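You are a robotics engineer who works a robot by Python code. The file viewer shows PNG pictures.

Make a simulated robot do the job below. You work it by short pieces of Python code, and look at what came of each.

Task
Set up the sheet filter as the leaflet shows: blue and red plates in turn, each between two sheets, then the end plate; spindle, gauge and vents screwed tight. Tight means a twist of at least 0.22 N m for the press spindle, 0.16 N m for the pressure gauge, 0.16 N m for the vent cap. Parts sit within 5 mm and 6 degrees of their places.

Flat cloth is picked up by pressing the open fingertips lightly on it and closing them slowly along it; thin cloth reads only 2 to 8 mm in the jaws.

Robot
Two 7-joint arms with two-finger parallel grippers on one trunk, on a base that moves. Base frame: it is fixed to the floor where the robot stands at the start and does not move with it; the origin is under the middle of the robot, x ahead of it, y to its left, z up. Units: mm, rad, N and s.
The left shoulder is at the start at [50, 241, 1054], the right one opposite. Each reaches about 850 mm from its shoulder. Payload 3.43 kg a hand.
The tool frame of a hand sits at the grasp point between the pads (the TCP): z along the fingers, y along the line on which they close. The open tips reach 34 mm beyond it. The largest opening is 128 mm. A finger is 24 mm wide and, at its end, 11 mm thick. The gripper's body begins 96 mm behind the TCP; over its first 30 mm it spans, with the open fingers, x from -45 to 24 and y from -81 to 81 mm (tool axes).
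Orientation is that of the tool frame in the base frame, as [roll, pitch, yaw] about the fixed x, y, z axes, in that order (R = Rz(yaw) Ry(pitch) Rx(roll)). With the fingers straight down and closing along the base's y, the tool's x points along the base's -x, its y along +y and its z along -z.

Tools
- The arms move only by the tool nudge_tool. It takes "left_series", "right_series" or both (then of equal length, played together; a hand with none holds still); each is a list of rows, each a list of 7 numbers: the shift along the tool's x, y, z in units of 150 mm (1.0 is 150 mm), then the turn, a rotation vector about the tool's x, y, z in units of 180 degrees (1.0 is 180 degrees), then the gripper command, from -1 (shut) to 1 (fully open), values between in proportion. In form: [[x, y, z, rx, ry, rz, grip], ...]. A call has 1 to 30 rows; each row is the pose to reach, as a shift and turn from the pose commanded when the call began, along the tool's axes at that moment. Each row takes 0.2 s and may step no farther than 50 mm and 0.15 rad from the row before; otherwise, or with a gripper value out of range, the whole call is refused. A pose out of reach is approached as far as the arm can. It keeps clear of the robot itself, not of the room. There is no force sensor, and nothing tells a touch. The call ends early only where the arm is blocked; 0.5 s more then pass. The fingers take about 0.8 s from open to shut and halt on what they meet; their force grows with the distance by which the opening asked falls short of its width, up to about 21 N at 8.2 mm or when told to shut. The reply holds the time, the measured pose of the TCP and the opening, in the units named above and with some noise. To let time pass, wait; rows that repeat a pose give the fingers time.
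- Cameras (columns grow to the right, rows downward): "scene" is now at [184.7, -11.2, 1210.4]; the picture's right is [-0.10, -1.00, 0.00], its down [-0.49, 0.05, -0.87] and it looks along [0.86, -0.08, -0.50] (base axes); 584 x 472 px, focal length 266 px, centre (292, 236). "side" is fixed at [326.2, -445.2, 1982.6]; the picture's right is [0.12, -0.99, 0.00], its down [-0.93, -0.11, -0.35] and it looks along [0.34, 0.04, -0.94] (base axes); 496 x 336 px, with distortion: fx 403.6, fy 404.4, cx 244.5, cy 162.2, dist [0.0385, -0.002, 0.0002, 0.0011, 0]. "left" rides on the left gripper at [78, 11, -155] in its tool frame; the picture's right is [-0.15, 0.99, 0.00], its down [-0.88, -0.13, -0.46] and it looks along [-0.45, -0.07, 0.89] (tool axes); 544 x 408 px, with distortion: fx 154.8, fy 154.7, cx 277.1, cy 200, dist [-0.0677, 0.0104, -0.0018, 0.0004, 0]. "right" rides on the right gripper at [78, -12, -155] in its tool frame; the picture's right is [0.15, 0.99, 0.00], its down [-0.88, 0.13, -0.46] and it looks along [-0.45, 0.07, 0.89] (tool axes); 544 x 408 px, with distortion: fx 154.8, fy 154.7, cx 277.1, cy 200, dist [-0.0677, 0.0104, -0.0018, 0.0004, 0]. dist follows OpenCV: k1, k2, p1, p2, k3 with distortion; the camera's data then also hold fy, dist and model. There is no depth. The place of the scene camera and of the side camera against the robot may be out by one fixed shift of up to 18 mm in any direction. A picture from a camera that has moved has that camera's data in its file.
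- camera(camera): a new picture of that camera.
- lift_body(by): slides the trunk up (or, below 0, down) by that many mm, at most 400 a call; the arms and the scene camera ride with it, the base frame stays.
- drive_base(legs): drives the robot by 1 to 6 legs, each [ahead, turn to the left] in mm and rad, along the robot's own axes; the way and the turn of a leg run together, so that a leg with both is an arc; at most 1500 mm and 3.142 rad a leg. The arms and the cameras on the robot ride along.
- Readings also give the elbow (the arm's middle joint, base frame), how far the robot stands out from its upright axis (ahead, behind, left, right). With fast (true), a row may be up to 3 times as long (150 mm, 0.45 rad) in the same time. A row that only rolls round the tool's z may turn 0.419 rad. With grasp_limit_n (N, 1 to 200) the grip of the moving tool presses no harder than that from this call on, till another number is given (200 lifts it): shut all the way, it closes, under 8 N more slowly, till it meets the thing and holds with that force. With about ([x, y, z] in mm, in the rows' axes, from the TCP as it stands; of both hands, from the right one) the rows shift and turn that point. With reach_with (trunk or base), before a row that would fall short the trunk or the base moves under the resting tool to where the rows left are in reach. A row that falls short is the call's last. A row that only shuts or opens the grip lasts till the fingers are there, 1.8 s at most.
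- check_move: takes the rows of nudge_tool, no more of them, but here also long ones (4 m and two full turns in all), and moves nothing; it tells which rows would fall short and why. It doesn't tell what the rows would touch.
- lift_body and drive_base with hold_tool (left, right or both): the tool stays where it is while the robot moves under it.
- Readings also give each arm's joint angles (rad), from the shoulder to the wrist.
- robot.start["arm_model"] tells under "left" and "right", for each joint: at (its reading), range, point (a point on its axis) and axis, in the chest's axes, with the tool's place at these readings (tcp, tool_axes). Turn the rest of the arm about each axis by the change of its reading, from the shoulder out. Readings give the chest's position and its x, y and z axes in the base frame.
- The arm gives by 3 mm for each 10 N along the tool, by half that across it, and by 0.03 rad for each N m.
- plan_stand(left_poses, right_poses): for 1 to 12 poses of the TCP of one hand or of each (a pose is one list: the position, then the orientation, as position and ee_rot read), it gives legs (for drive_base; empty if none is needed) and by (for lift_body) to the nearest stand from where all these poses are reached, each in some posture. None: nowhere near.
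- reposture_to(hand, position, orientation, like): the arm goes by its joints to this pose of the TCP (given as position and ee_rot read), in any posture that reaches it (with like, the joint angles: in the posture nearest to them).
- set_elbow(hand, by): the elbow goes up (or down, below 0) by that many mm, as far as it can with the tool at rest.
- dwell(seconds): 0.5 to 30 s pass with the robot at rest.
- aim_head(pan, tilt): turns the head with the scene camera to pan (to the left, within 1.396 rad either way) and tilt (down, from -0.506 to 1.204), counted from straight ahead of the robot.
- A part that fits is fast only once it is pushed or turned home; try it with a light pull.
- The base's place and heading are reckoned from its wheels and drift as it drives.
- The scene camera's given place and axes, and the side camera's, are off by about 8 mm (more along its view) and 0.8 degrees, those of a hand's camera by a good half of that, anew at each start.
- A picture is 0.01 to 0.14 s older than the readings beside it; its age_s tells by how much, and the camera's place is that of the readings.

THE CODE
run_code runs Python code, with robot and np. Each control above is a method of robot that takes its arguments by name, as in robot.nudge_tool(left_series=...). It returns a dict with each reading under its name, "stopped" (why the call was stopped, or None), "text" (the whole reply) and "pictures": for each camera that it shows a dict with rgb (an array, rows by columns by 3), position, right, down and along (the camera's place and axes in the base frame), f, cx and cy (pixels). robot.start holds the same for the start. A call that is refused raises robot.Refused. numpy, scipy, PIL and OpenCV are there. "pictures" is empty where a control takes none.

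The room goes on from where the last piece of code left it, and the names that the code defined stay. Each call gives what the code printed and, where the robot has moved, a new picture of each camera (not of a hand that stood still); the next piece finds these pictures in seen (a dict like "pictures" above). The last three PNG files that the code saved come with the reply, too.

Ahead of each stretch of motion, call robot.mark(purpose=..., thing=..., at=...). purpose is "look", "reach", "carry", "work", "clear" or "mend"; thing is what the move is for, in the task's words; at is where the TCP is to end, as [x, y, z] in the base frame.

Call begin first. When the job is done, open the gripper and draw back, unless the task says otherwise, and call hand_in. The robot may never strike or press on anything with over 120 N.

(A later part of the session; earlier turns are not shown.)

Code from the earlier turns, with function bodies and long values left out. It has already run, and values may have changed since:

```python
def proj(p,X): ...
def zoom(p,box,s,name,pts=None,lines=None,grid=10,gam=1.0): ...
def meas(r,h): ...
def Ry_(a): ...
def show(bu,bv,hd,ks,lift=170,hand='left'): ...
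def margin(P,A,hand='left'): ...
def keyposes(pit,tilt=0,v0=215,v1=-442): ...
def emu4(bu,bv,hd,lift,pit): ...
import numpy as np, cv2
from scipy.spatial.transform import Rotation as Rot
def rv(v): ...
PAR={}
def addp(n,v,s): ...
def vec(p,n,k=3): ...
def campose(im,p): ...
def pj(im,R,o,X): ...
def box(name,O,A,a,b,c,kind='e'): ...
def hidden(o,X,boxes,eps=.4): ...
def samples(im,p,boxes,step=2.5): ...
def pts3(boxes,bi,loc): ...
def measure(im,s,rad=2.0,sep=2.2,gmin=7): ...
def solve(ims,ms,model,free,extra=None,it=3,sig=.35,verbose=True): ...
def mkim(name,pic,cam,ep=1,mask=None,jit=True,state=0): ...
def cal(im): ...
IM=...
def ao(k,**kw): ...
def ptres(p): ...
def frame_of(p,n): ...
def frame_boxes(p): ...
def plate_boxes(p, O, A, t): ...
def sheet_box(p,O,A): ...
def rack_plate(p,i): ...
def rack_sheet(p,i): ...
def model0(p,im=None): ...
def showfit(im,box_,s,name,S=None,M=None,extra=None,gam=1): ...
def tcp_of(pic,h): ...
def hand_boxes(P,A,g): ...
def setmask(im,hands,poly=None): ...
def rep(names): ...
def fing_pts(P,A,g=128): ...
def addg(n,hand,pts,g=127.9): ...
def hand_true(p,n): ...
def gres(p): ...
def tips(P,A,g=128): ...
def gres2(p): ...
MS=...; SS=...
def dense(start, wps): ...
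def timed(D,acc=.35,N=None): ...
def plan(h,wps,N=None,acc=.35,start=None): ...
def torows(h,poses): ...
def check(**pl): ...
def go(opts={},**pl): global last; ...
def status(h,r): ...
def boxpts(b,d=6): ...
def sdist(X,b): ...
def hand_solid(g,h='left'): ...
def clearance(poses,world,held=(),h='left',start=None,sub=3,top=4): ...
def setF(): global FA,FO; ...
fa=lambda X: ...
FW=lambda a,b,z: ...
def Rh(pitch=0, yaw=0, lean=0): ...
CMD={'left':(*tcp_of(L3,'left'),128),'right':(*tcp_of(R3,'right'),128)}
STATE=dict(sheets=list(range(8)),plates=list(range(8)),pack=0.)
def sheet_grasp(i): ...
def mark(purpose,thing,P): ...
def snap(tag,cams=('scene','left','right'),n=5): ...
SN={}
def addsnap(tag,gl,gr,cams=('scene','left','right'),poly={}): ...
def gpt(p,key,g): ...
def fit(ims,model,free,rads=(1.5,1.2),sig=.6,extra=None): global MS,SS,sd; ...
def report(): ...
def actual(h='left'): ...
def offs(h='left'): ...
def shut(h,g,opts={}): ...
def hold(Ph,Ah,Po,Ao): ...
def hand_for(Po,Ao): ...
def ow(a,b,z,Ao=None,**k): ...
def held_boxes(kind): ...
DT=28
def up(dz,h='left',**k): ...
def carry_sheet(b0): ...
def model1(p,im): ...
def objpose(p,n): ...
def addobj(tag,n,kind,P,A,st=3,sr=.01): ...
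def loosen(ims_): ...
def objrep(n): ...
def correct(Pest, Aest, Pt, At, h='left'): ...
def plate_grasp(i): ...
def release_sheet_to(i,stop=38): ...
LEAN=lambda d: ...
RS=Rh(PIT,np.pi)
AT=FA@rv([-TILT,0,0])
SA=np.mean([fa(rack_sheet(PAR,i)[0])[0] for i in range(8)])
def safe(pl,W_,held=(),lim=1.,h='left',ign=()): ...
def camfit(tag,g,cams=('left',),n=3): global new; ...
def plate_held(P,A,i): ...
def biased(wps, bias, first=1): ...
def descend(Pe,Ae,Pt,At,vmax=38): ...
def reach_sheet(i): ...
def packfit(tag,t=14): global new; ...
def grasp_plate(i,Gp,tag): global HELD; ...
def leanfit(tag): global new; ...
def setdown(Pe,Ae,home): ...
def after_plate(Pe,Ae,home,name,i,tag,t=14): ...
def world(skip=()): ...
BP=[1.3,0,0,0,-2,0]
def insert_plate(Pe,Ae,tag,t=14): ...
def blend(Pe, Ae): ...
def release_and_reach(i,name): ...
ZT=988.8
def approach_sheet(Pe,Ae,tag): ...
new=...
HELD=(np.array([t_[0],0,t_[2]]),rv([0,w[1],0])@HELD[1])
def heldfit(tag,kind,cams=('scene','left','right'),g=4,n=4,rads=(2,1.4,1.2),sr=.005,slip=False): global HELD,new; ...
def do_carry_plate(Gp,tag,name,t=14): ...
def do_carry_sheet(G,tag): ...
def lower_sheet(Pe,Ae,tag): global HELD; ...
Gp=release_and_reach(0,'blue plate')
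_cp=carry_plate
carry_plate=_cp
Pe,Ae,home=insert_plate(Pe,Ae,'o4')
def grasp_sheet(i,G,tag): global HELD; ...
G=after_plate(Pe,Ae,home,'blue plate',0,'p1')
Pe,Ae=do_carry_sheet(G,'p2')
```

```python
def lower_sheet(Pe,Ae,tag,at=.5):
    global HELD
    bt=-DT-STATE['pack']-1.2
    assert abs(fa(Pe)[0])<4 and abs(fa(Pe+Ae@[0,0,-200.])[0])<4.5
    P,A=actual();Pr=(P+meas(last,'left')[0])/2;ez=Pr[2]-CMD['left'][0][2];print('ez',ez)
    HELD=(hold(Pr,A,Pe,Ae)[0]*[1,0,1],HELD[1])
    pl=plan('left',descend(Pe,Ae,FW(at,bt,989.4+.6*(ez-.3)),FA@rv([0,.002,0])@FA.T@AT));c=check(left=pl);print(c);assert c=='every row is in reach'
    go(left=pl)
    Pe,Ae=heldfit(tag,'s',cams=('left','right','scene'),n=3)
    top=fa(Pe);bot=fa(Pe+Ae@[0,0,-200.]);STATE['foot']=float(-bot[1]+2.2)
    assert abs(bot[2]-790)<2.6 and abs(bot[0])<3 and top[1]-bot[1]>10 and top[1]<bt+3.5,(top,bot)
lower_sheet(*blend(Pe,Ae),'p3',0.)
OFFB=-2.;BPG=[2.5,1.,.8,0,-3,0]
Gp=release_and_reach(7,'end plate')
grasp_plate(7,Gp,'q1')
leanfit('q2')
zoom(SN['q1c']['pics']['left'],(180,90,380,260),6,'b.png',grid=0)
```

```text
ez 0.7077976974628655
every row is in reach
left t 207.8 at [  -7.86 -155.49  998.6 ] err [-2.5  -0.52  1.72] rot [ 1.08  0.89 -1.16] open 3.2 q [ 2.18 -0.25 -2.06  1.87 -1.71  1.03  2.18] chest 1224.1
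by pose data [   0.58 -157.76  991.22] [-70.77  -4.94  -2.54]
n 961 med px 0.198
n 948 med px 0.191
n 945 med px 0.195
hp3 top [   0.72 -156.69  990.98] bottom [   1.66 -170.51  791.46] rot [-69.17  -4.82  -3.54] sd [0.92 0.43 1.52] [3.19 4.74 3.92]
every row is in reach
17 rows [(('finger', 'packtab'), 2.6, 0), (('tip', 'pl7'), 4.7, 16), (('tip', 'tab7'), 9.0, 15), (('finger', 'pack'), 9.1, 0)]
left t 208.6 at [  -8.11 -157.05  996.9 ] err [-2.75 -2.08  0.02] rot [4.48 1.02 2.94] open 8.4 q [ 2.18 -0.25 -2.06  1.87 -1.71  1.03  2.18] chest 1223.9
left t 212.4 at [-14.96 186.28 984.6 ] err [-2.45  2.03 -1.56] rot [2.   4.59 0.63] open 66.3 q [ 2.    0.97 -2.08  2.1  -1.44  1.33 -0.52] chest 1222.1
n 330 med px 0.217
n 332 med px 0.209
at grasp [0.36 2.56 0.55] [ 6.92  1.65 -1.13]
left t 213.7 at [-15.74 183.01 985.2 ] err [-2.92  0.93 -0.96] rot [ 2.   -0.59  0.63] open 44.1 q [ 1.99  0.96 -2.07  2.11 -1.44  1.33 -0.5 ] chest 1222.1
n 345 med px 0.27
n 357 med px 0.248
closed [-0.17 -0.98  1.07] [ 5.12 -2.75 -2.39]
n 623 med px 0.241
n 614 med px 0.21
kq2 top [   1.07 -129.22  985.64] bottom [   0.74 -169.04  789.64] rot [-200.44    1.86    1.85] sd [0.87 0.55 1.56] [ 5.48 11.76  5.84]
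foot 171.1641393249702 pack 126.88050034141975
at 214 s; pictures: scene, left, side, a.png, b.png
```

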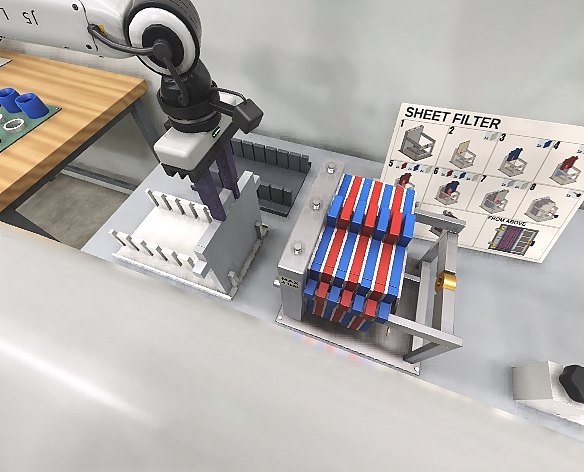

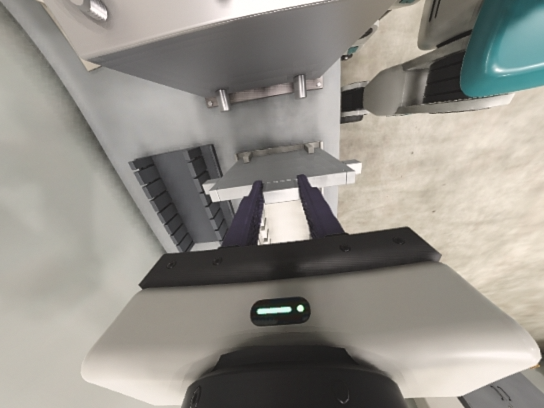

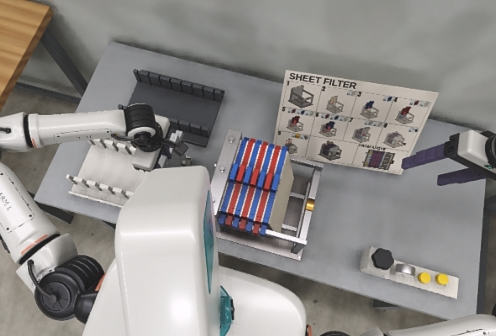

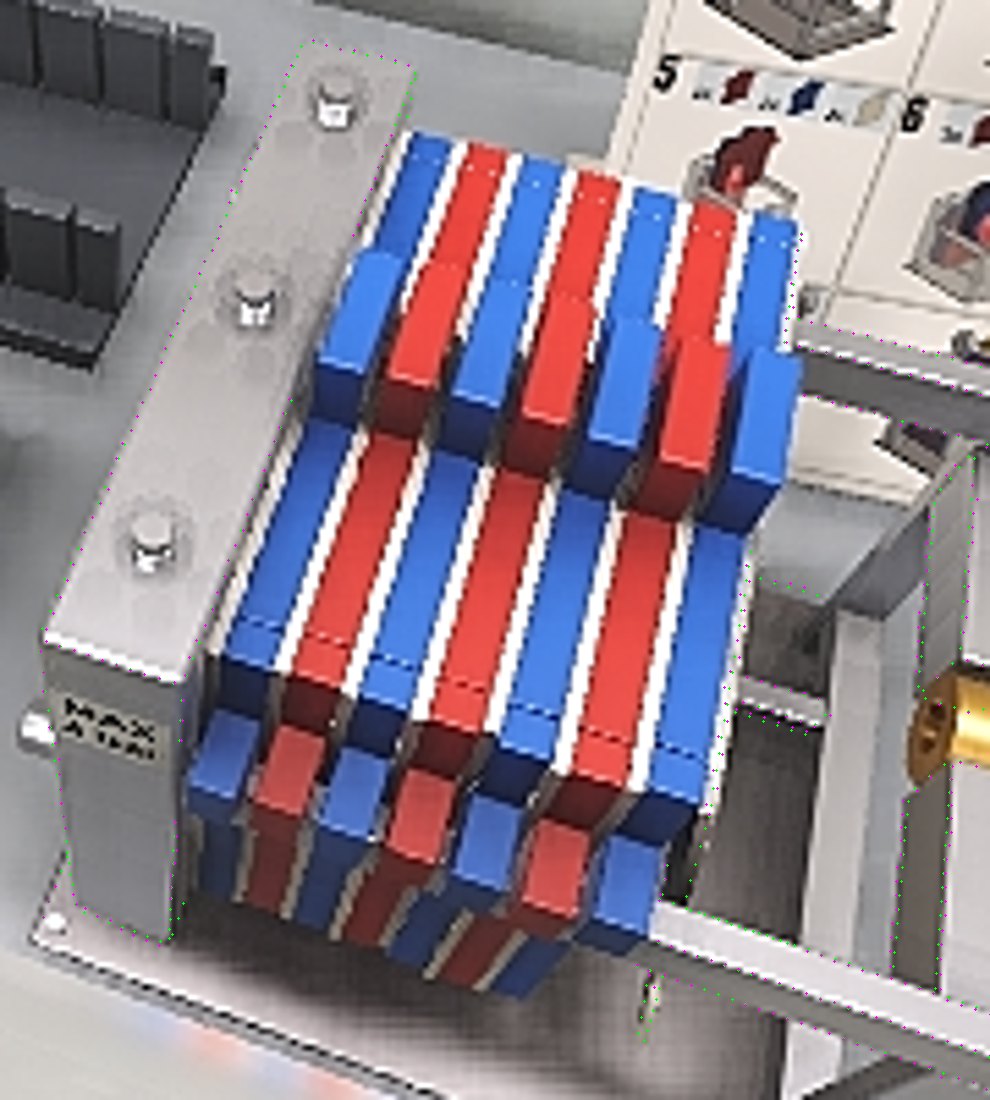

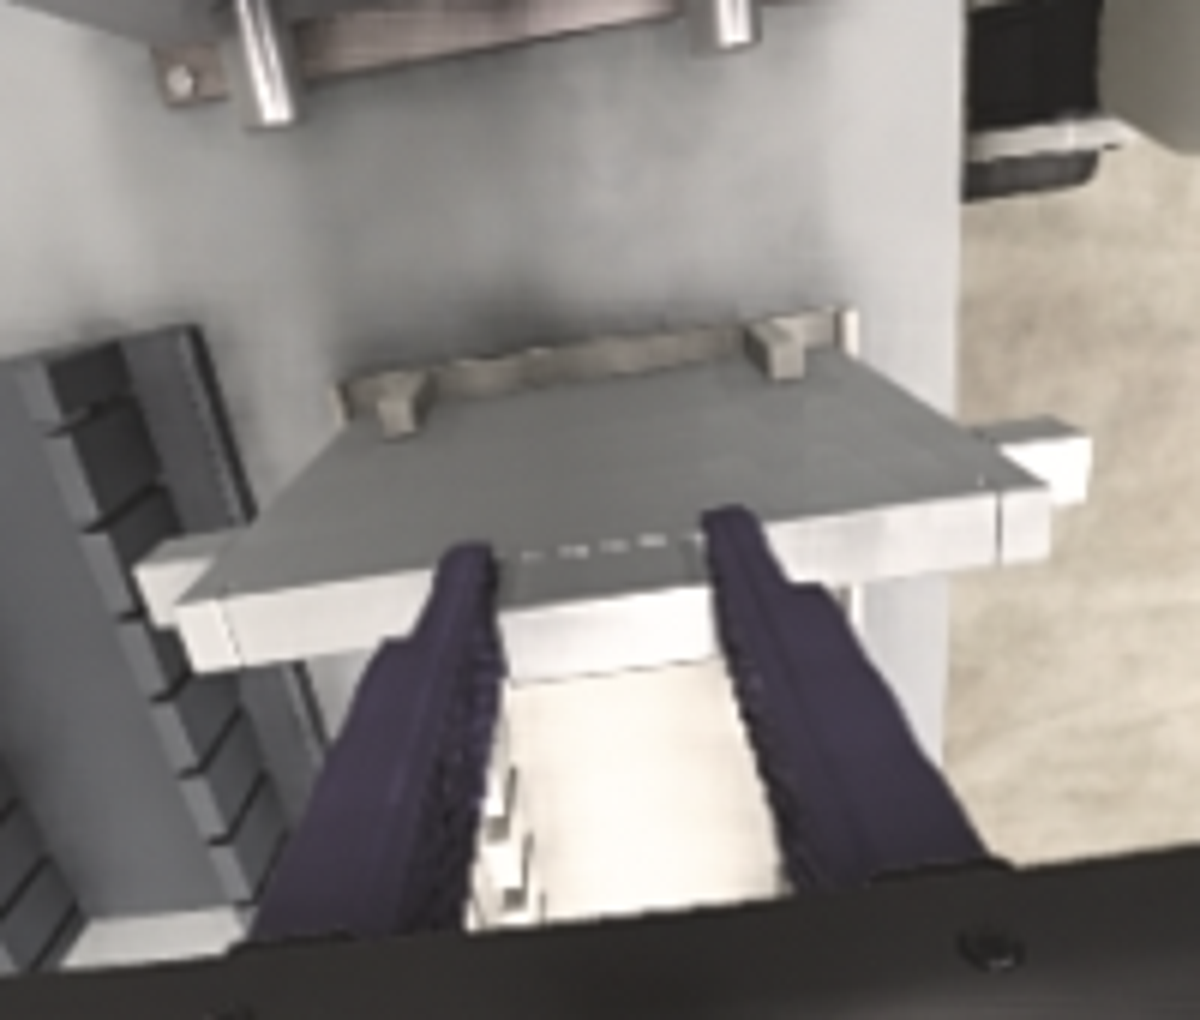

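```python
Pe,Ae=do_carry_plate(Gp,'q3','end plate',18)
showfit(new[2],(300,50,490,220),6,'a.png',SS[2],MS[2])
```

```text
left hand would fall short: row 15, 16, 17 (row 15: the arm would meet the robot's body; short by 4.0 mm and 0.0 rad; another posture of the arm reaches the last pose; with reach_with the robot looks for a place from which the rows are in reach)
Traceback (most recent call last):
  File "code72", line 2, in <module>
    Pe,Ae=do_carry_plate(Gp,'q3','end plate',18)
          ~~~~~~~~~~~~~~^^^^^^^^^^^^^^^^^^^^^^^^
  File "code61", line 22, in do_carry_plate
    pl=plan('left',biased(carry_plate(fa(Gp)[1]-OFFB,t,gap,1147),BP,2),acc=.3);c=check(left=pl);print(c);assert c=='every row is in reach'
                                                                                                                ^^^^^^^^^^^^^^^^^^^^^^^^^^
AssertionError
at 214 s; pictures: scene, side
```

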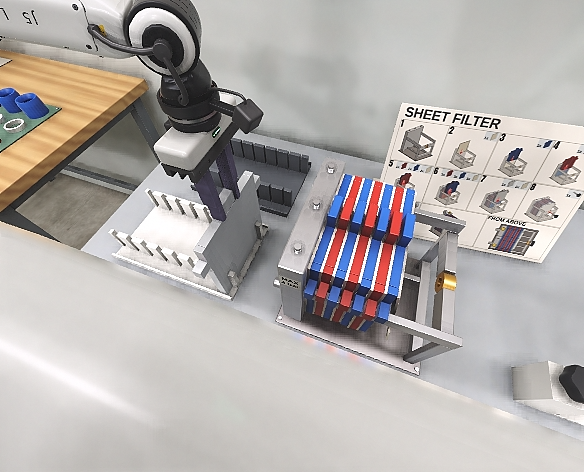

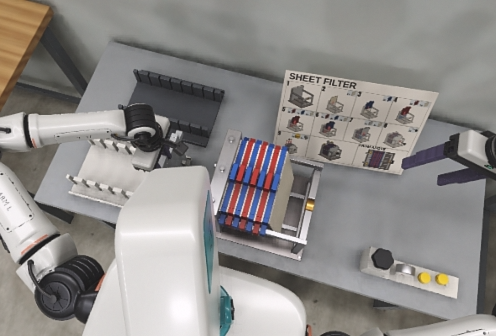

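```python
bt=-(STATE['foot']+5+9);b0=fa(Gp)[1]-OFFB
for k,(zc,b1,z2) in enumerate([(1230,-152,1165),(1228,-150,1150),(1226,-148,1150)]):
    w=[up(70,v=26),up(150,r=65),ow(15,b0-5,1217,r=70),ow(25,85,zc,r=50),ow(10,b1,zc,r=22),ow(0,bt,z2+12,r=10),ow(0,bt,1147,v=30)]
    pl=plan('left',biased(w,BP,2),acc=.3);print(check(left=pl));print(len(pl),clearance(pl,world(),held_boxes('e')))
```

```text
every row is in reach
19 [(('pl', 'table'), 8.5, 0), (('pl', 'packtab'), 13.3, 15), (('pl', 'rail'), 13.9, 18), (('pl', 'stud'), 17.1, 11)]
every row is in reach
19 [(('pl', 'table'), 8.4, 0), (('pl', 'packtab'), 8.8, 15), (('pl', 'rail'), 13.9, 18), (('pl', 'stud'), 15.1, 11)]
every row is in reach
19 [(('pl', 'packtab'), 6.4, 15), (('pl', 'table'), 8.4, 0), (('pl', 'stud'), 13.1, 11), (('pl', 'rail'), 13.9, 18)]
at 214 s; pictures: scene, side
```

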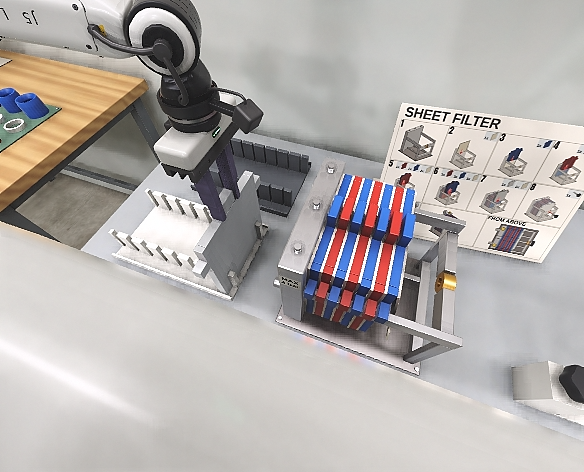

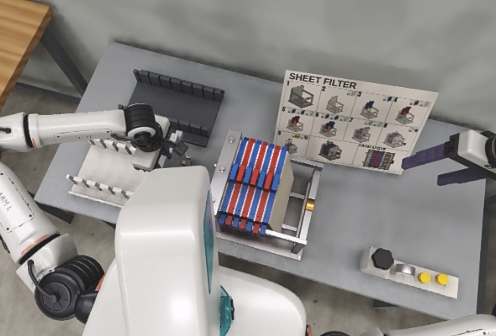

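```python
w=[up(70,v=26),up(150,r=65),ow(15,b0-5,1219,r=70),ow(25,85,1234,r=50),ow(15,-100,1234),ow(8,-155,1233,r=20,v=28),ow(0,bt,1177,r=10,v=28),ow(0,bt,1147,v=28)]
pl=plan('left',biased(w,BP,2),acc=.3);c=check(left=pl);print(c);assert c=='every row is in reach'
safe(pl,world(),held_boxes('e'),lim=8,ign=[('pl','table')])
mark('carry','end plate',ow(0,-140,ZT)['P']);go(left=pl)
Pe,Ae=heldfit('q3','e',g=44,sr=.01,n=3,slip=True)
showfit(new[2],(300,50,490,220),6,'a.png',SS[2],MS[2])
```

```text
left hand would fall short: row 19 (row 19: the arm would meet the robot's body; short by 7.0 mm and 0.0 rad; another posture of the arm reaches the last pose; with reach_with the robot looks for a place from which the rows are in reach)
Traceback (most recent call last):
  File "code74", line 3, in <module>
    pl=plan('left',biased(w,BP,2),acc=.3);c=check(left=pl);print(c);assert c=='every row is in reach'
                                                                           ^^^^^^^^^^^^^^^^^^^^^^^^^^
AssertionError
at 214 s; pictures: scene, side
```

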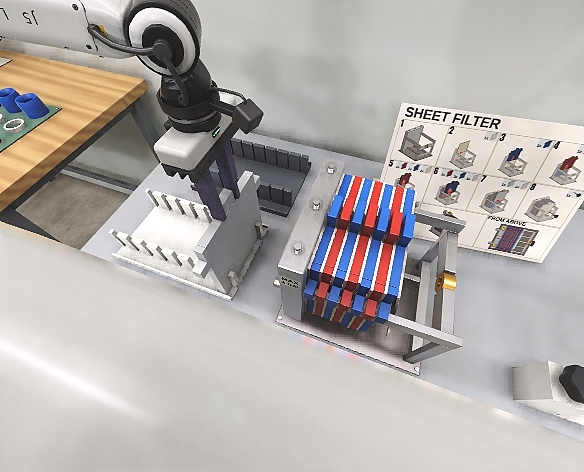

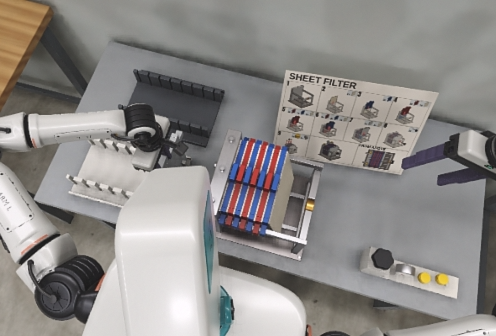

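```python
cp=cal(IM['q2scene']);print(fa(cp['position']),fa(np.array(last['chest position'])))
neck=np.array(last['chest position'])+FA@np.array([55,0,0])
for pan in(-.2,-.35,-.5):
    D=rv([0,0,pan-.349]);p=dict(cp);p['position']=neck+D@(cp['position']-neck)
    for k in('right','down','along'):p[k]=D@cp[k]
    print(pan,proj(p,[FW(*x) for x in[(-85,19,1060),(85,19,1060),(0,-230,890),(0,-350,890),(-75,-440,870),(-75,-575,790),(-70,-625,790),(0,-185,1147)]]).round().tolist())
```

```text
[-260.95  -42.79 1331.96] [-400.43  -58.14 1222.1 ]
-0.2 [[176.0, 249.0], [180.0, 154.0], [339.0, 233.0], [396.0, 223.0], [452.0, 252.0], [489.0, 259.0], [508.0, 253.0], [332.0, 118.0]]
-0.35 [[141.0, 266.0], [136.0, 167.0], [310.0, 229.0], [364.0, 212.0], [418.0, 234.0], [454.0, 236.0], [470.0, 228.0], [284.0, 116.0]]
-0.5 [[106.0, 288.0], [89.0, 186.0], [281.0, 228.0], [332.0, 206.0], [385.0, 220.0], [419.0, 218.0], [433.0, 209.0], [236.0, 118.0]]
at 214 s; pictures: none, as the robot has not moved
```

```python
mark('look','end plate and press spindle',CMD['left'][0])
r=robot.aim_head(pan=-.3,tilt=1.0);last=r;status('left',r)
c=check(left=pl);print(c)
o=snap('q2b',cams=('scene','left','right','side'),n=8)
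zoom(o['scene'],(0,60,584,380),2.4,'a.png',grid=20)
```

```text
left t 215.1 at [-15.74 183.01 985.2 ] err [-2.92  0.93 -0.96] rot [ 2.   -0.59  0.63] open 44.1 q [ 1.99  0.96 -2.07  2.11 -1.44  1.33 -0.5 ] chest 1222.1
left hand would fall short: row 19 (row 19: the arm would meet the robot's body; short by 7.0 mm and 0.0 rad; another posture of the arm reaches the last pose; with reach_with the robot looks for a place from which the rows are in reach)
at 215 s; pictures: scene, side, a.png
```

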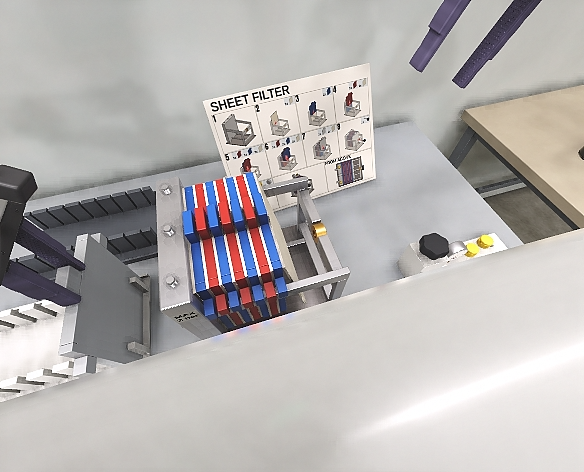

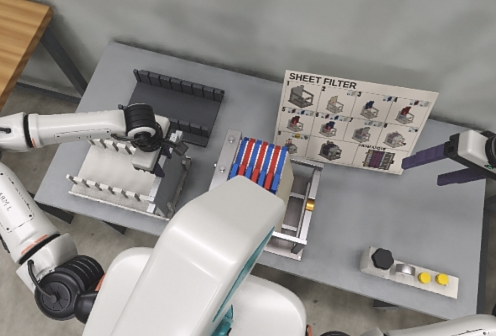

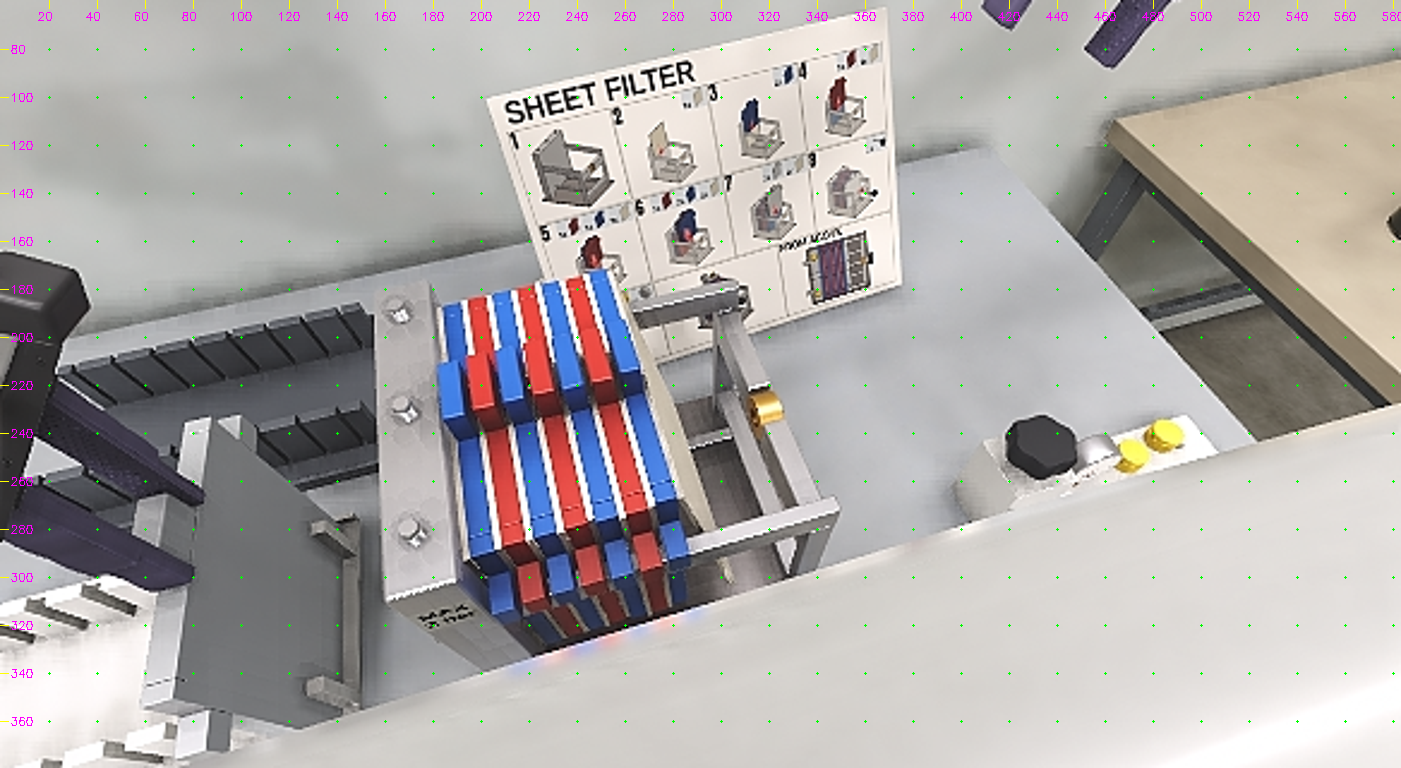

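```python
CHEST=[(0,404),(300,299),(584,226),(584,472),(0,472)]
def leanbox():
    pk=STATE['pack'];return [dict(b,name='lean') for b in sheet_box(PAR,FW(1,-129.2,985.7),FA@rv([-.2004,0,0]))]
for be,bb in((-166,-185),(-170,-184)):
    w=[up(70,v=26),up(150,r=65),ow(15,b0-5,1219,r=70),ow(25,85,1234,r=50),ow(15,-100,1234),ow(6,-156,1233,r=20,v=28),ow(0,be,1180,r=10,v=28),ow(0,be,1147,v=28)]
    w2=[ow(0,be,1110),ow(0,bb,1020),ow(0,bb,993),ow(0,-140,992)]
    pl=plan('left',biased(w,BP,2),acc=.3);pl2=plan('left',biased(w2,BP,0),start=pl[-1],N=30-len(pl))
    print(len(pl),check(left=pl+pl2),clearance(pl,world()+leanbox(),held_boxes('e')),clearance(pl2[:-3],leanbox(),held_boxes('e'),start=pl[-1]))
```

```text
20 every row is in reach [(('pl', 'table'), 8.6, 0), (('pl', 'rail'), 13.9, 19), (('pl', 'lean'), 17.6, 19), (('pl', 'packtab'), 18.0, 15)] [(('pl', 'lean'), -1.8, 6), (('ear', 'lean'), 27.1, 6), (('tab', 'lean'), 37.9, 6), (('tip', 'lean'), 39.0, 6)]
20 every row is in reach [(('pl', 'table'), 8.6, 0), (('pl', 'rail'), 13.9, 19), (('pl', 'packtab'), 18.0, 15), (('pl', 'stud'), 21.2, 11)] [(('pl', 'lean'), -1.9, 6), (('ear', 'lean'), 26.7, 6), (('tab', 'lean'), 37.5, 6), (('tip', 'lean'), 38.6, 6)]
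at 215 s; pictures: scene, side
```

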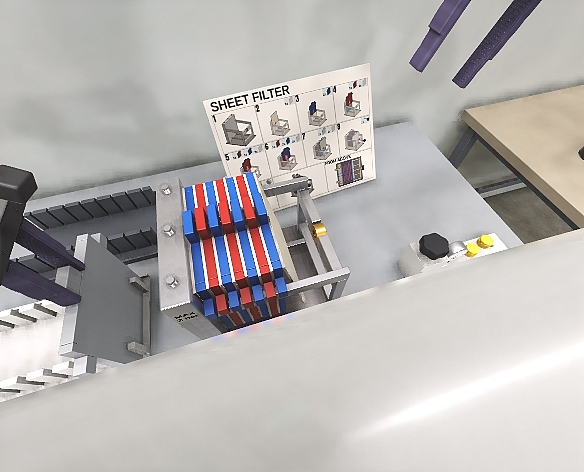

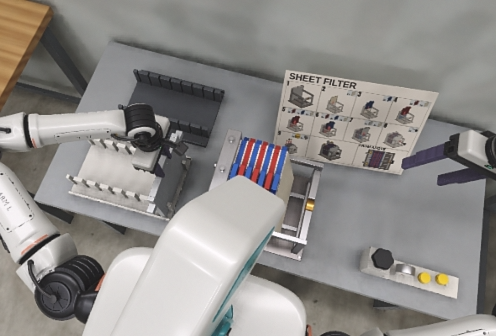

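```python
be=-168
w=[up(70,v=26),up(150,r=65),ow(15,b0-5,1219,r=70),ow(25,85,1234,r=50),ow(15,-100,1234),ow(6,-156,1233,r=20,v=28),ow(0,be,1180,r=10,v=28),ow(0,be,1149,v=28)]
pl=plan('left',biased(w,BP,2),acc=.3);c=check(left=pl);print(c);assert c=='every row is in reach'
safe(pl,world()+leanbox(),held_boxes('e'),lim=8,ign=[('pl','table')])
mark('carry','end plate',ow(0,-140,ZT)['P']);go(left=pl)
Pe,Ae=heldfit('q3','e',g=44,sr=.01,n=3,slip=True)
print(vec(PAR,'q3scene_t')@FA,vec(PAR,'q3scene_r')*1000)
showfit(new[2],(300,50,490,220),6,'a.png',SS[2],MS[2]);showfit(new[0],(140,60,400,340),4.2,'b.png',SS[0],MS[0])
```

```text
every row is in reach
20 rows [(('pl', 'rail'), 15.9, 19), (('pl', 'packtab'), 18.1, 15), (('pl', 'lean'), 20.0, 19), (('pl', 'stud'), 21.2, 11)]
left t 220.5 at [   0.55 -173.36 1185.5 ] err [-0.75 -2.38 -2.57] rot [ 1.1   3.59 -1.36] open 44.1 q [ 2.22 -0.19 -1.76  1.11 -0.87  1.6  -0.32] chest 1222.3
by pose data [  -0.68 -169.89 1146.82] [ 1.69  2.23 -0.65]
slip scores [22.81 20.76  1.78  3.48  4.61  4.56  4.02]
n 957 med px 0.177
n 945 med px 0.181
n 934 med px 0.192
hq3 top [   0.46 -169.81 1146.5 ] bottom [   0.63 -168.3   946.5 ] rot [ 7.57 -0.86  1.63] sd [0.38 0.28 0.45] [1.72 2.25 1.67]
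[ 0.18 -0.32 -0.16] [-0.04 -0.15  0.06]
at 221 s; pictures: scene, left, side, a.png, b.png
```

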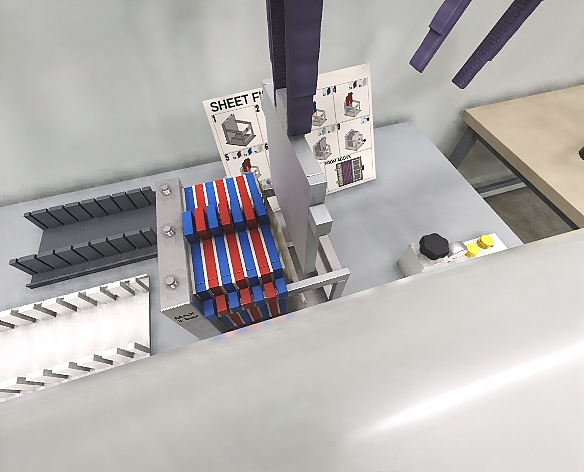

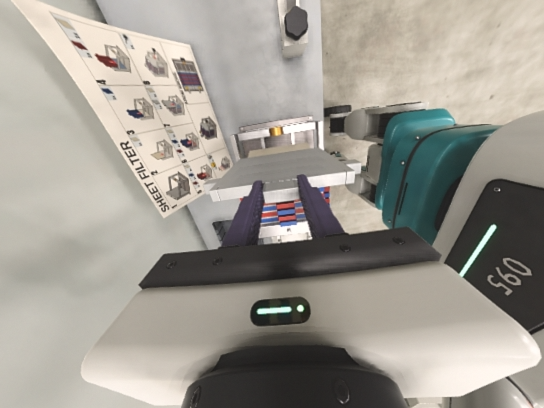

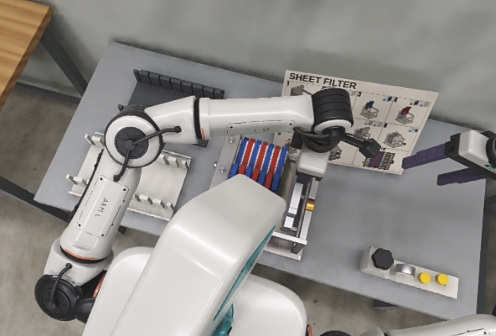

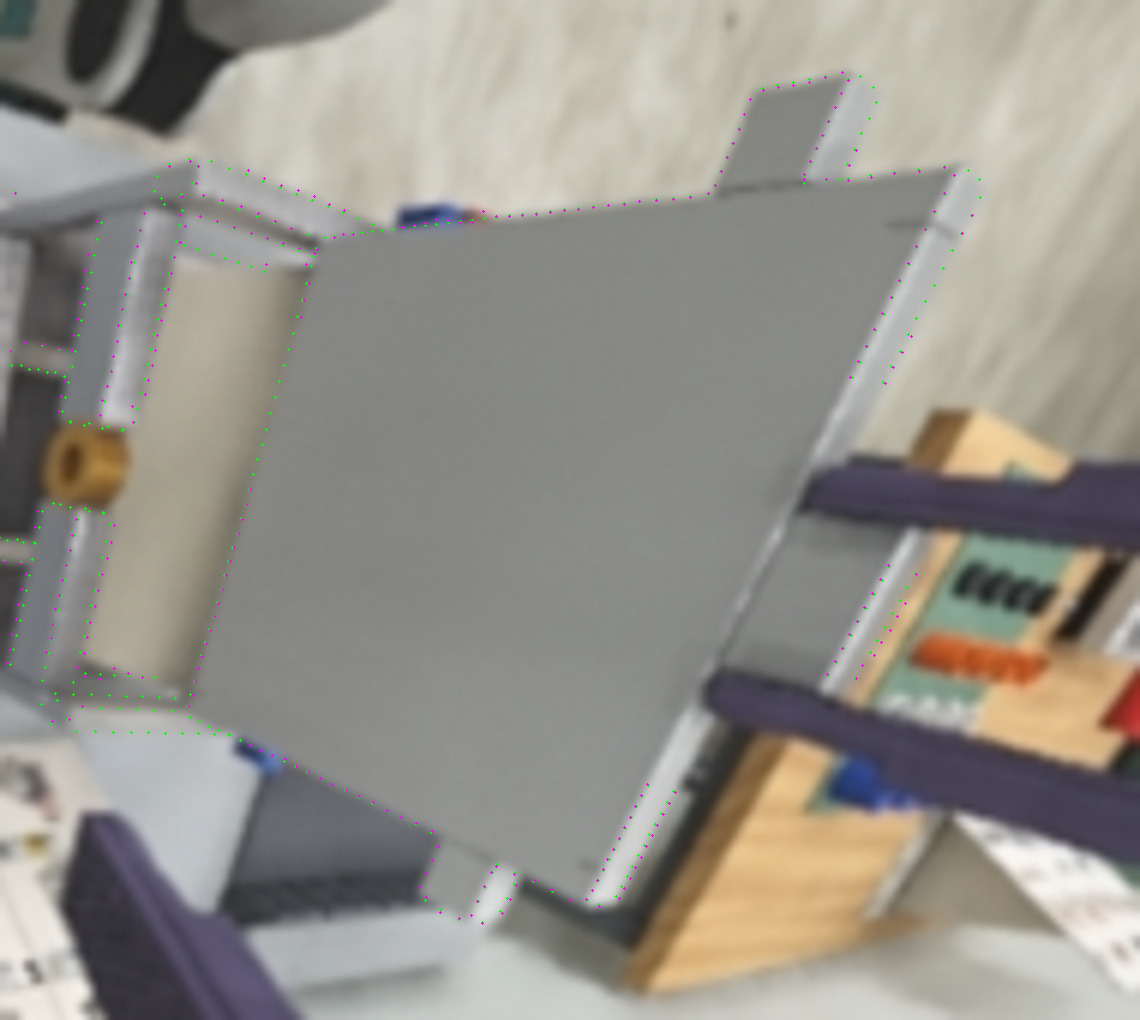

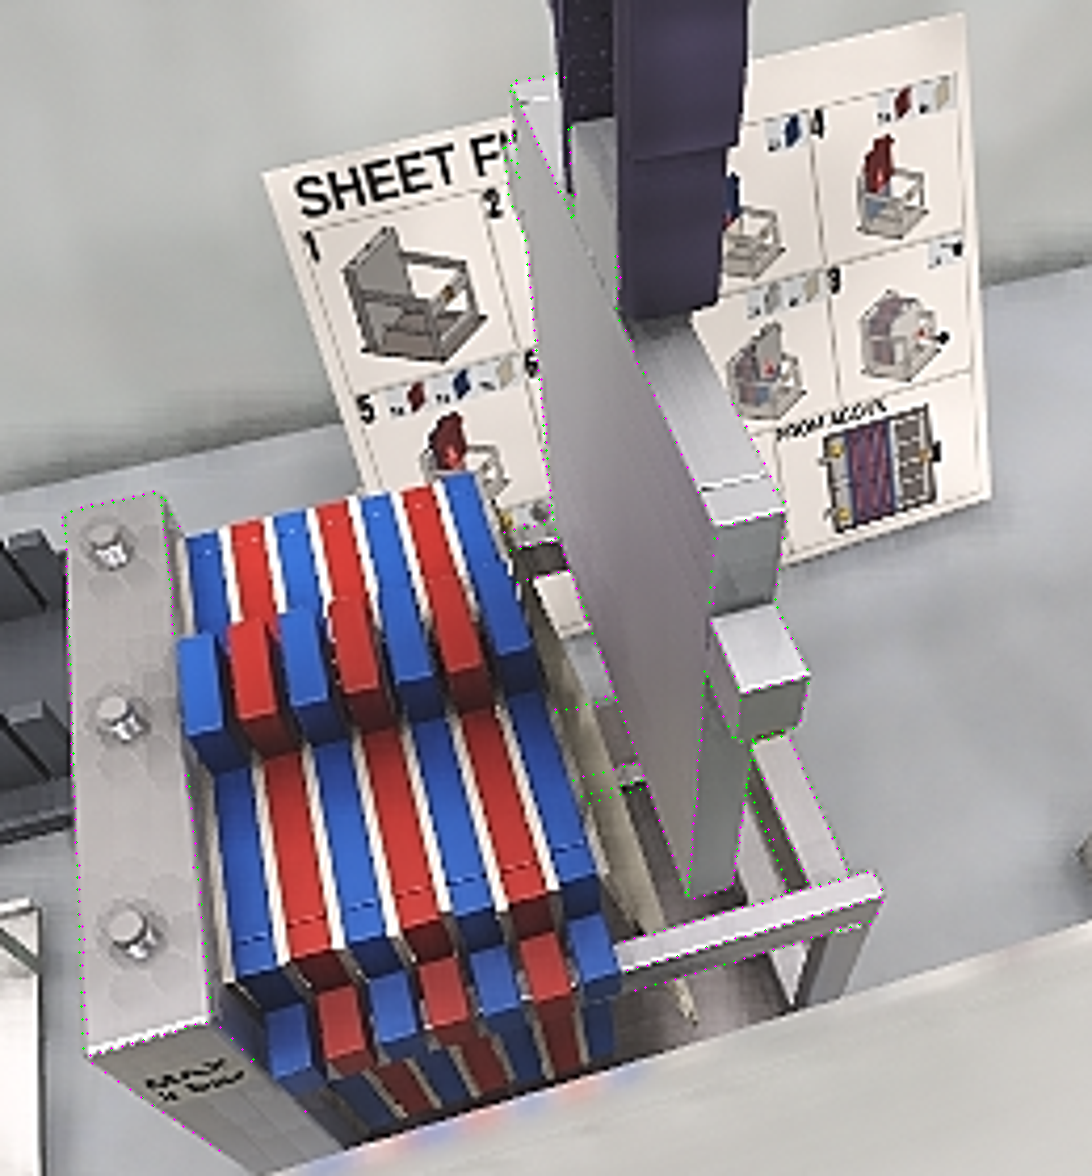

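```python
home=-(STATE['pack']+4+9);bb=-(STATE['foot']+5+9)
def cw(a,b,z,**k):
    P,A=correct(Pe,Ae,FW(a,b,z),FA@rv([.002,0,0]));return dict(P=P,A=A,**k)
w=[cw(.4,-169.5,1142,v=6),cw(.4,-169.5,1128,v=12),cw(.4,-170,1105,v=30,r=15),cw(.4,bb,1020,v=36,r=10),cw(.4,bb,ZT+3,v=12,r=3),cw(.6,home-5,ZT+3,v=15),cw(.6,home+2.3,ZT+2.7,v=6)]
pl=plan('left',w);c=check(left=pl);print(len(pl),c);assert c=='every row is in reach'
go(left=pl)
Pe,Ae=heldfit('q4','e',g=44,sr=.02,rads=(2.5,1.5,1.2),n=3);print(home)
zoom(new[0]['pic'],(140,140,370,345),5.5,'a.png',grid=0)
```

```text
13 every row is in reach
left t 223.5 at [   0.16 -142.01 1034.  ] err [-1.31 -3.5   0.92] rot [-4.33  1.56  1.25] open 44.1 q [ 2.05 -0.08 -1.96  1.47 -1.03  1.23 -0.2 ] chest 1223.1
by pose data [   0.12 -139.35  997.06] [-11.56   2.07  -2.39]
n 834 med px 0.243
n 825 med px 0.206
n 813 med px 0.212
hq4 top [   0.77 -139.28  995.56] bottom [   1.28 -140.96  795.57] rot [-8.38 -2.53  0.19] sd [0.46 0.36 0.59] [3.83 4.98 3.64]
-139.88050034141975
at 224 s; pictures: scene, left, side, a.png
```

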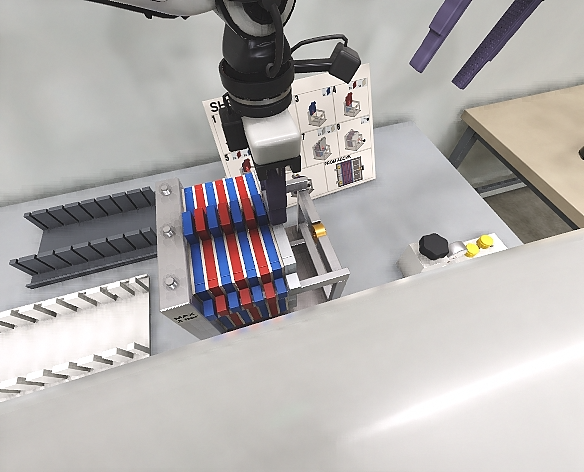

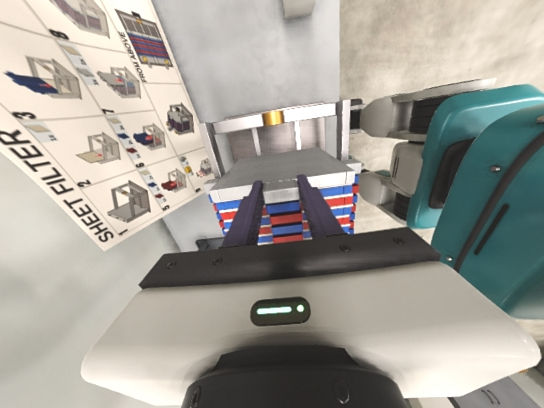

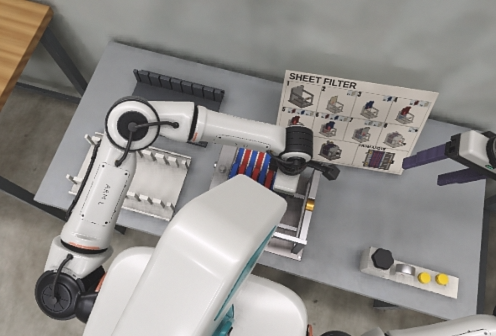

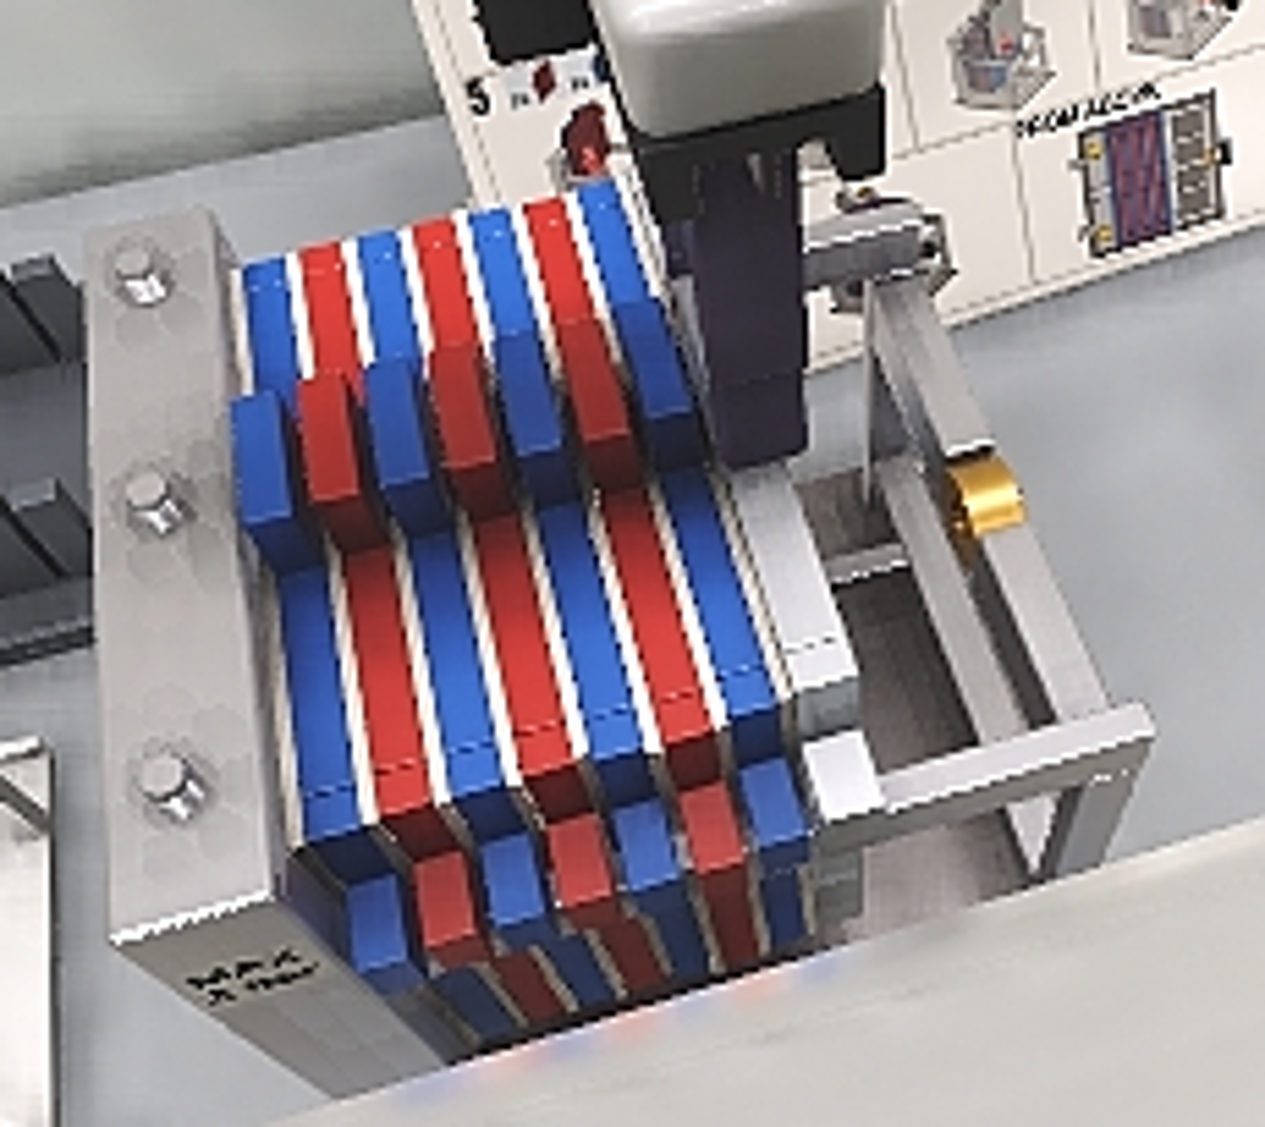

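```python
P0,A0,_=CMD['left'];P1=P0+FA@np.array([-.5,-.6,-6.3])
mark('carry','end plate',P1);go(left=[((P0+P1)/2,A0,0),(P1,A0,0)])
Pe,Ae=heldfit('q5','e',g=44,sr=.02,rads=(2.,1.2),n=3)
o=snap('q6',cams=('scene','left','right'),n=14)
zoom(o['scene'],(390,220,510,290),11,'a.png')
zoom(o['right'],(100,35,260,110),8.6,'b.png')
```

```text
left t 224.3 at [  -0.35 -143.21 1028.1 ] err [-1.32 -4.09  1.32] rot [-4.33  1.56  1.25] open 44.1 q [ 2.04 -0.09 -1.96  1.47 -1.03  1.23 -0.2 ] chest 1223.2
by pose data [   0.27 -139.02  990.86] [-10.42   1.08  -2.02]
n 816 med px 0.222
n 792 med px 0.205
hq5 top [   0.44 -138.81  989.8 ] bottom [   0.72 -140.69  789.81] rot [-9.41 -1.4   1.48] sd [0.46 0.36 0.62] [3.79 5.11 3.58]
at 224 s; pictures: scene, left, side, a.png, b.png
```

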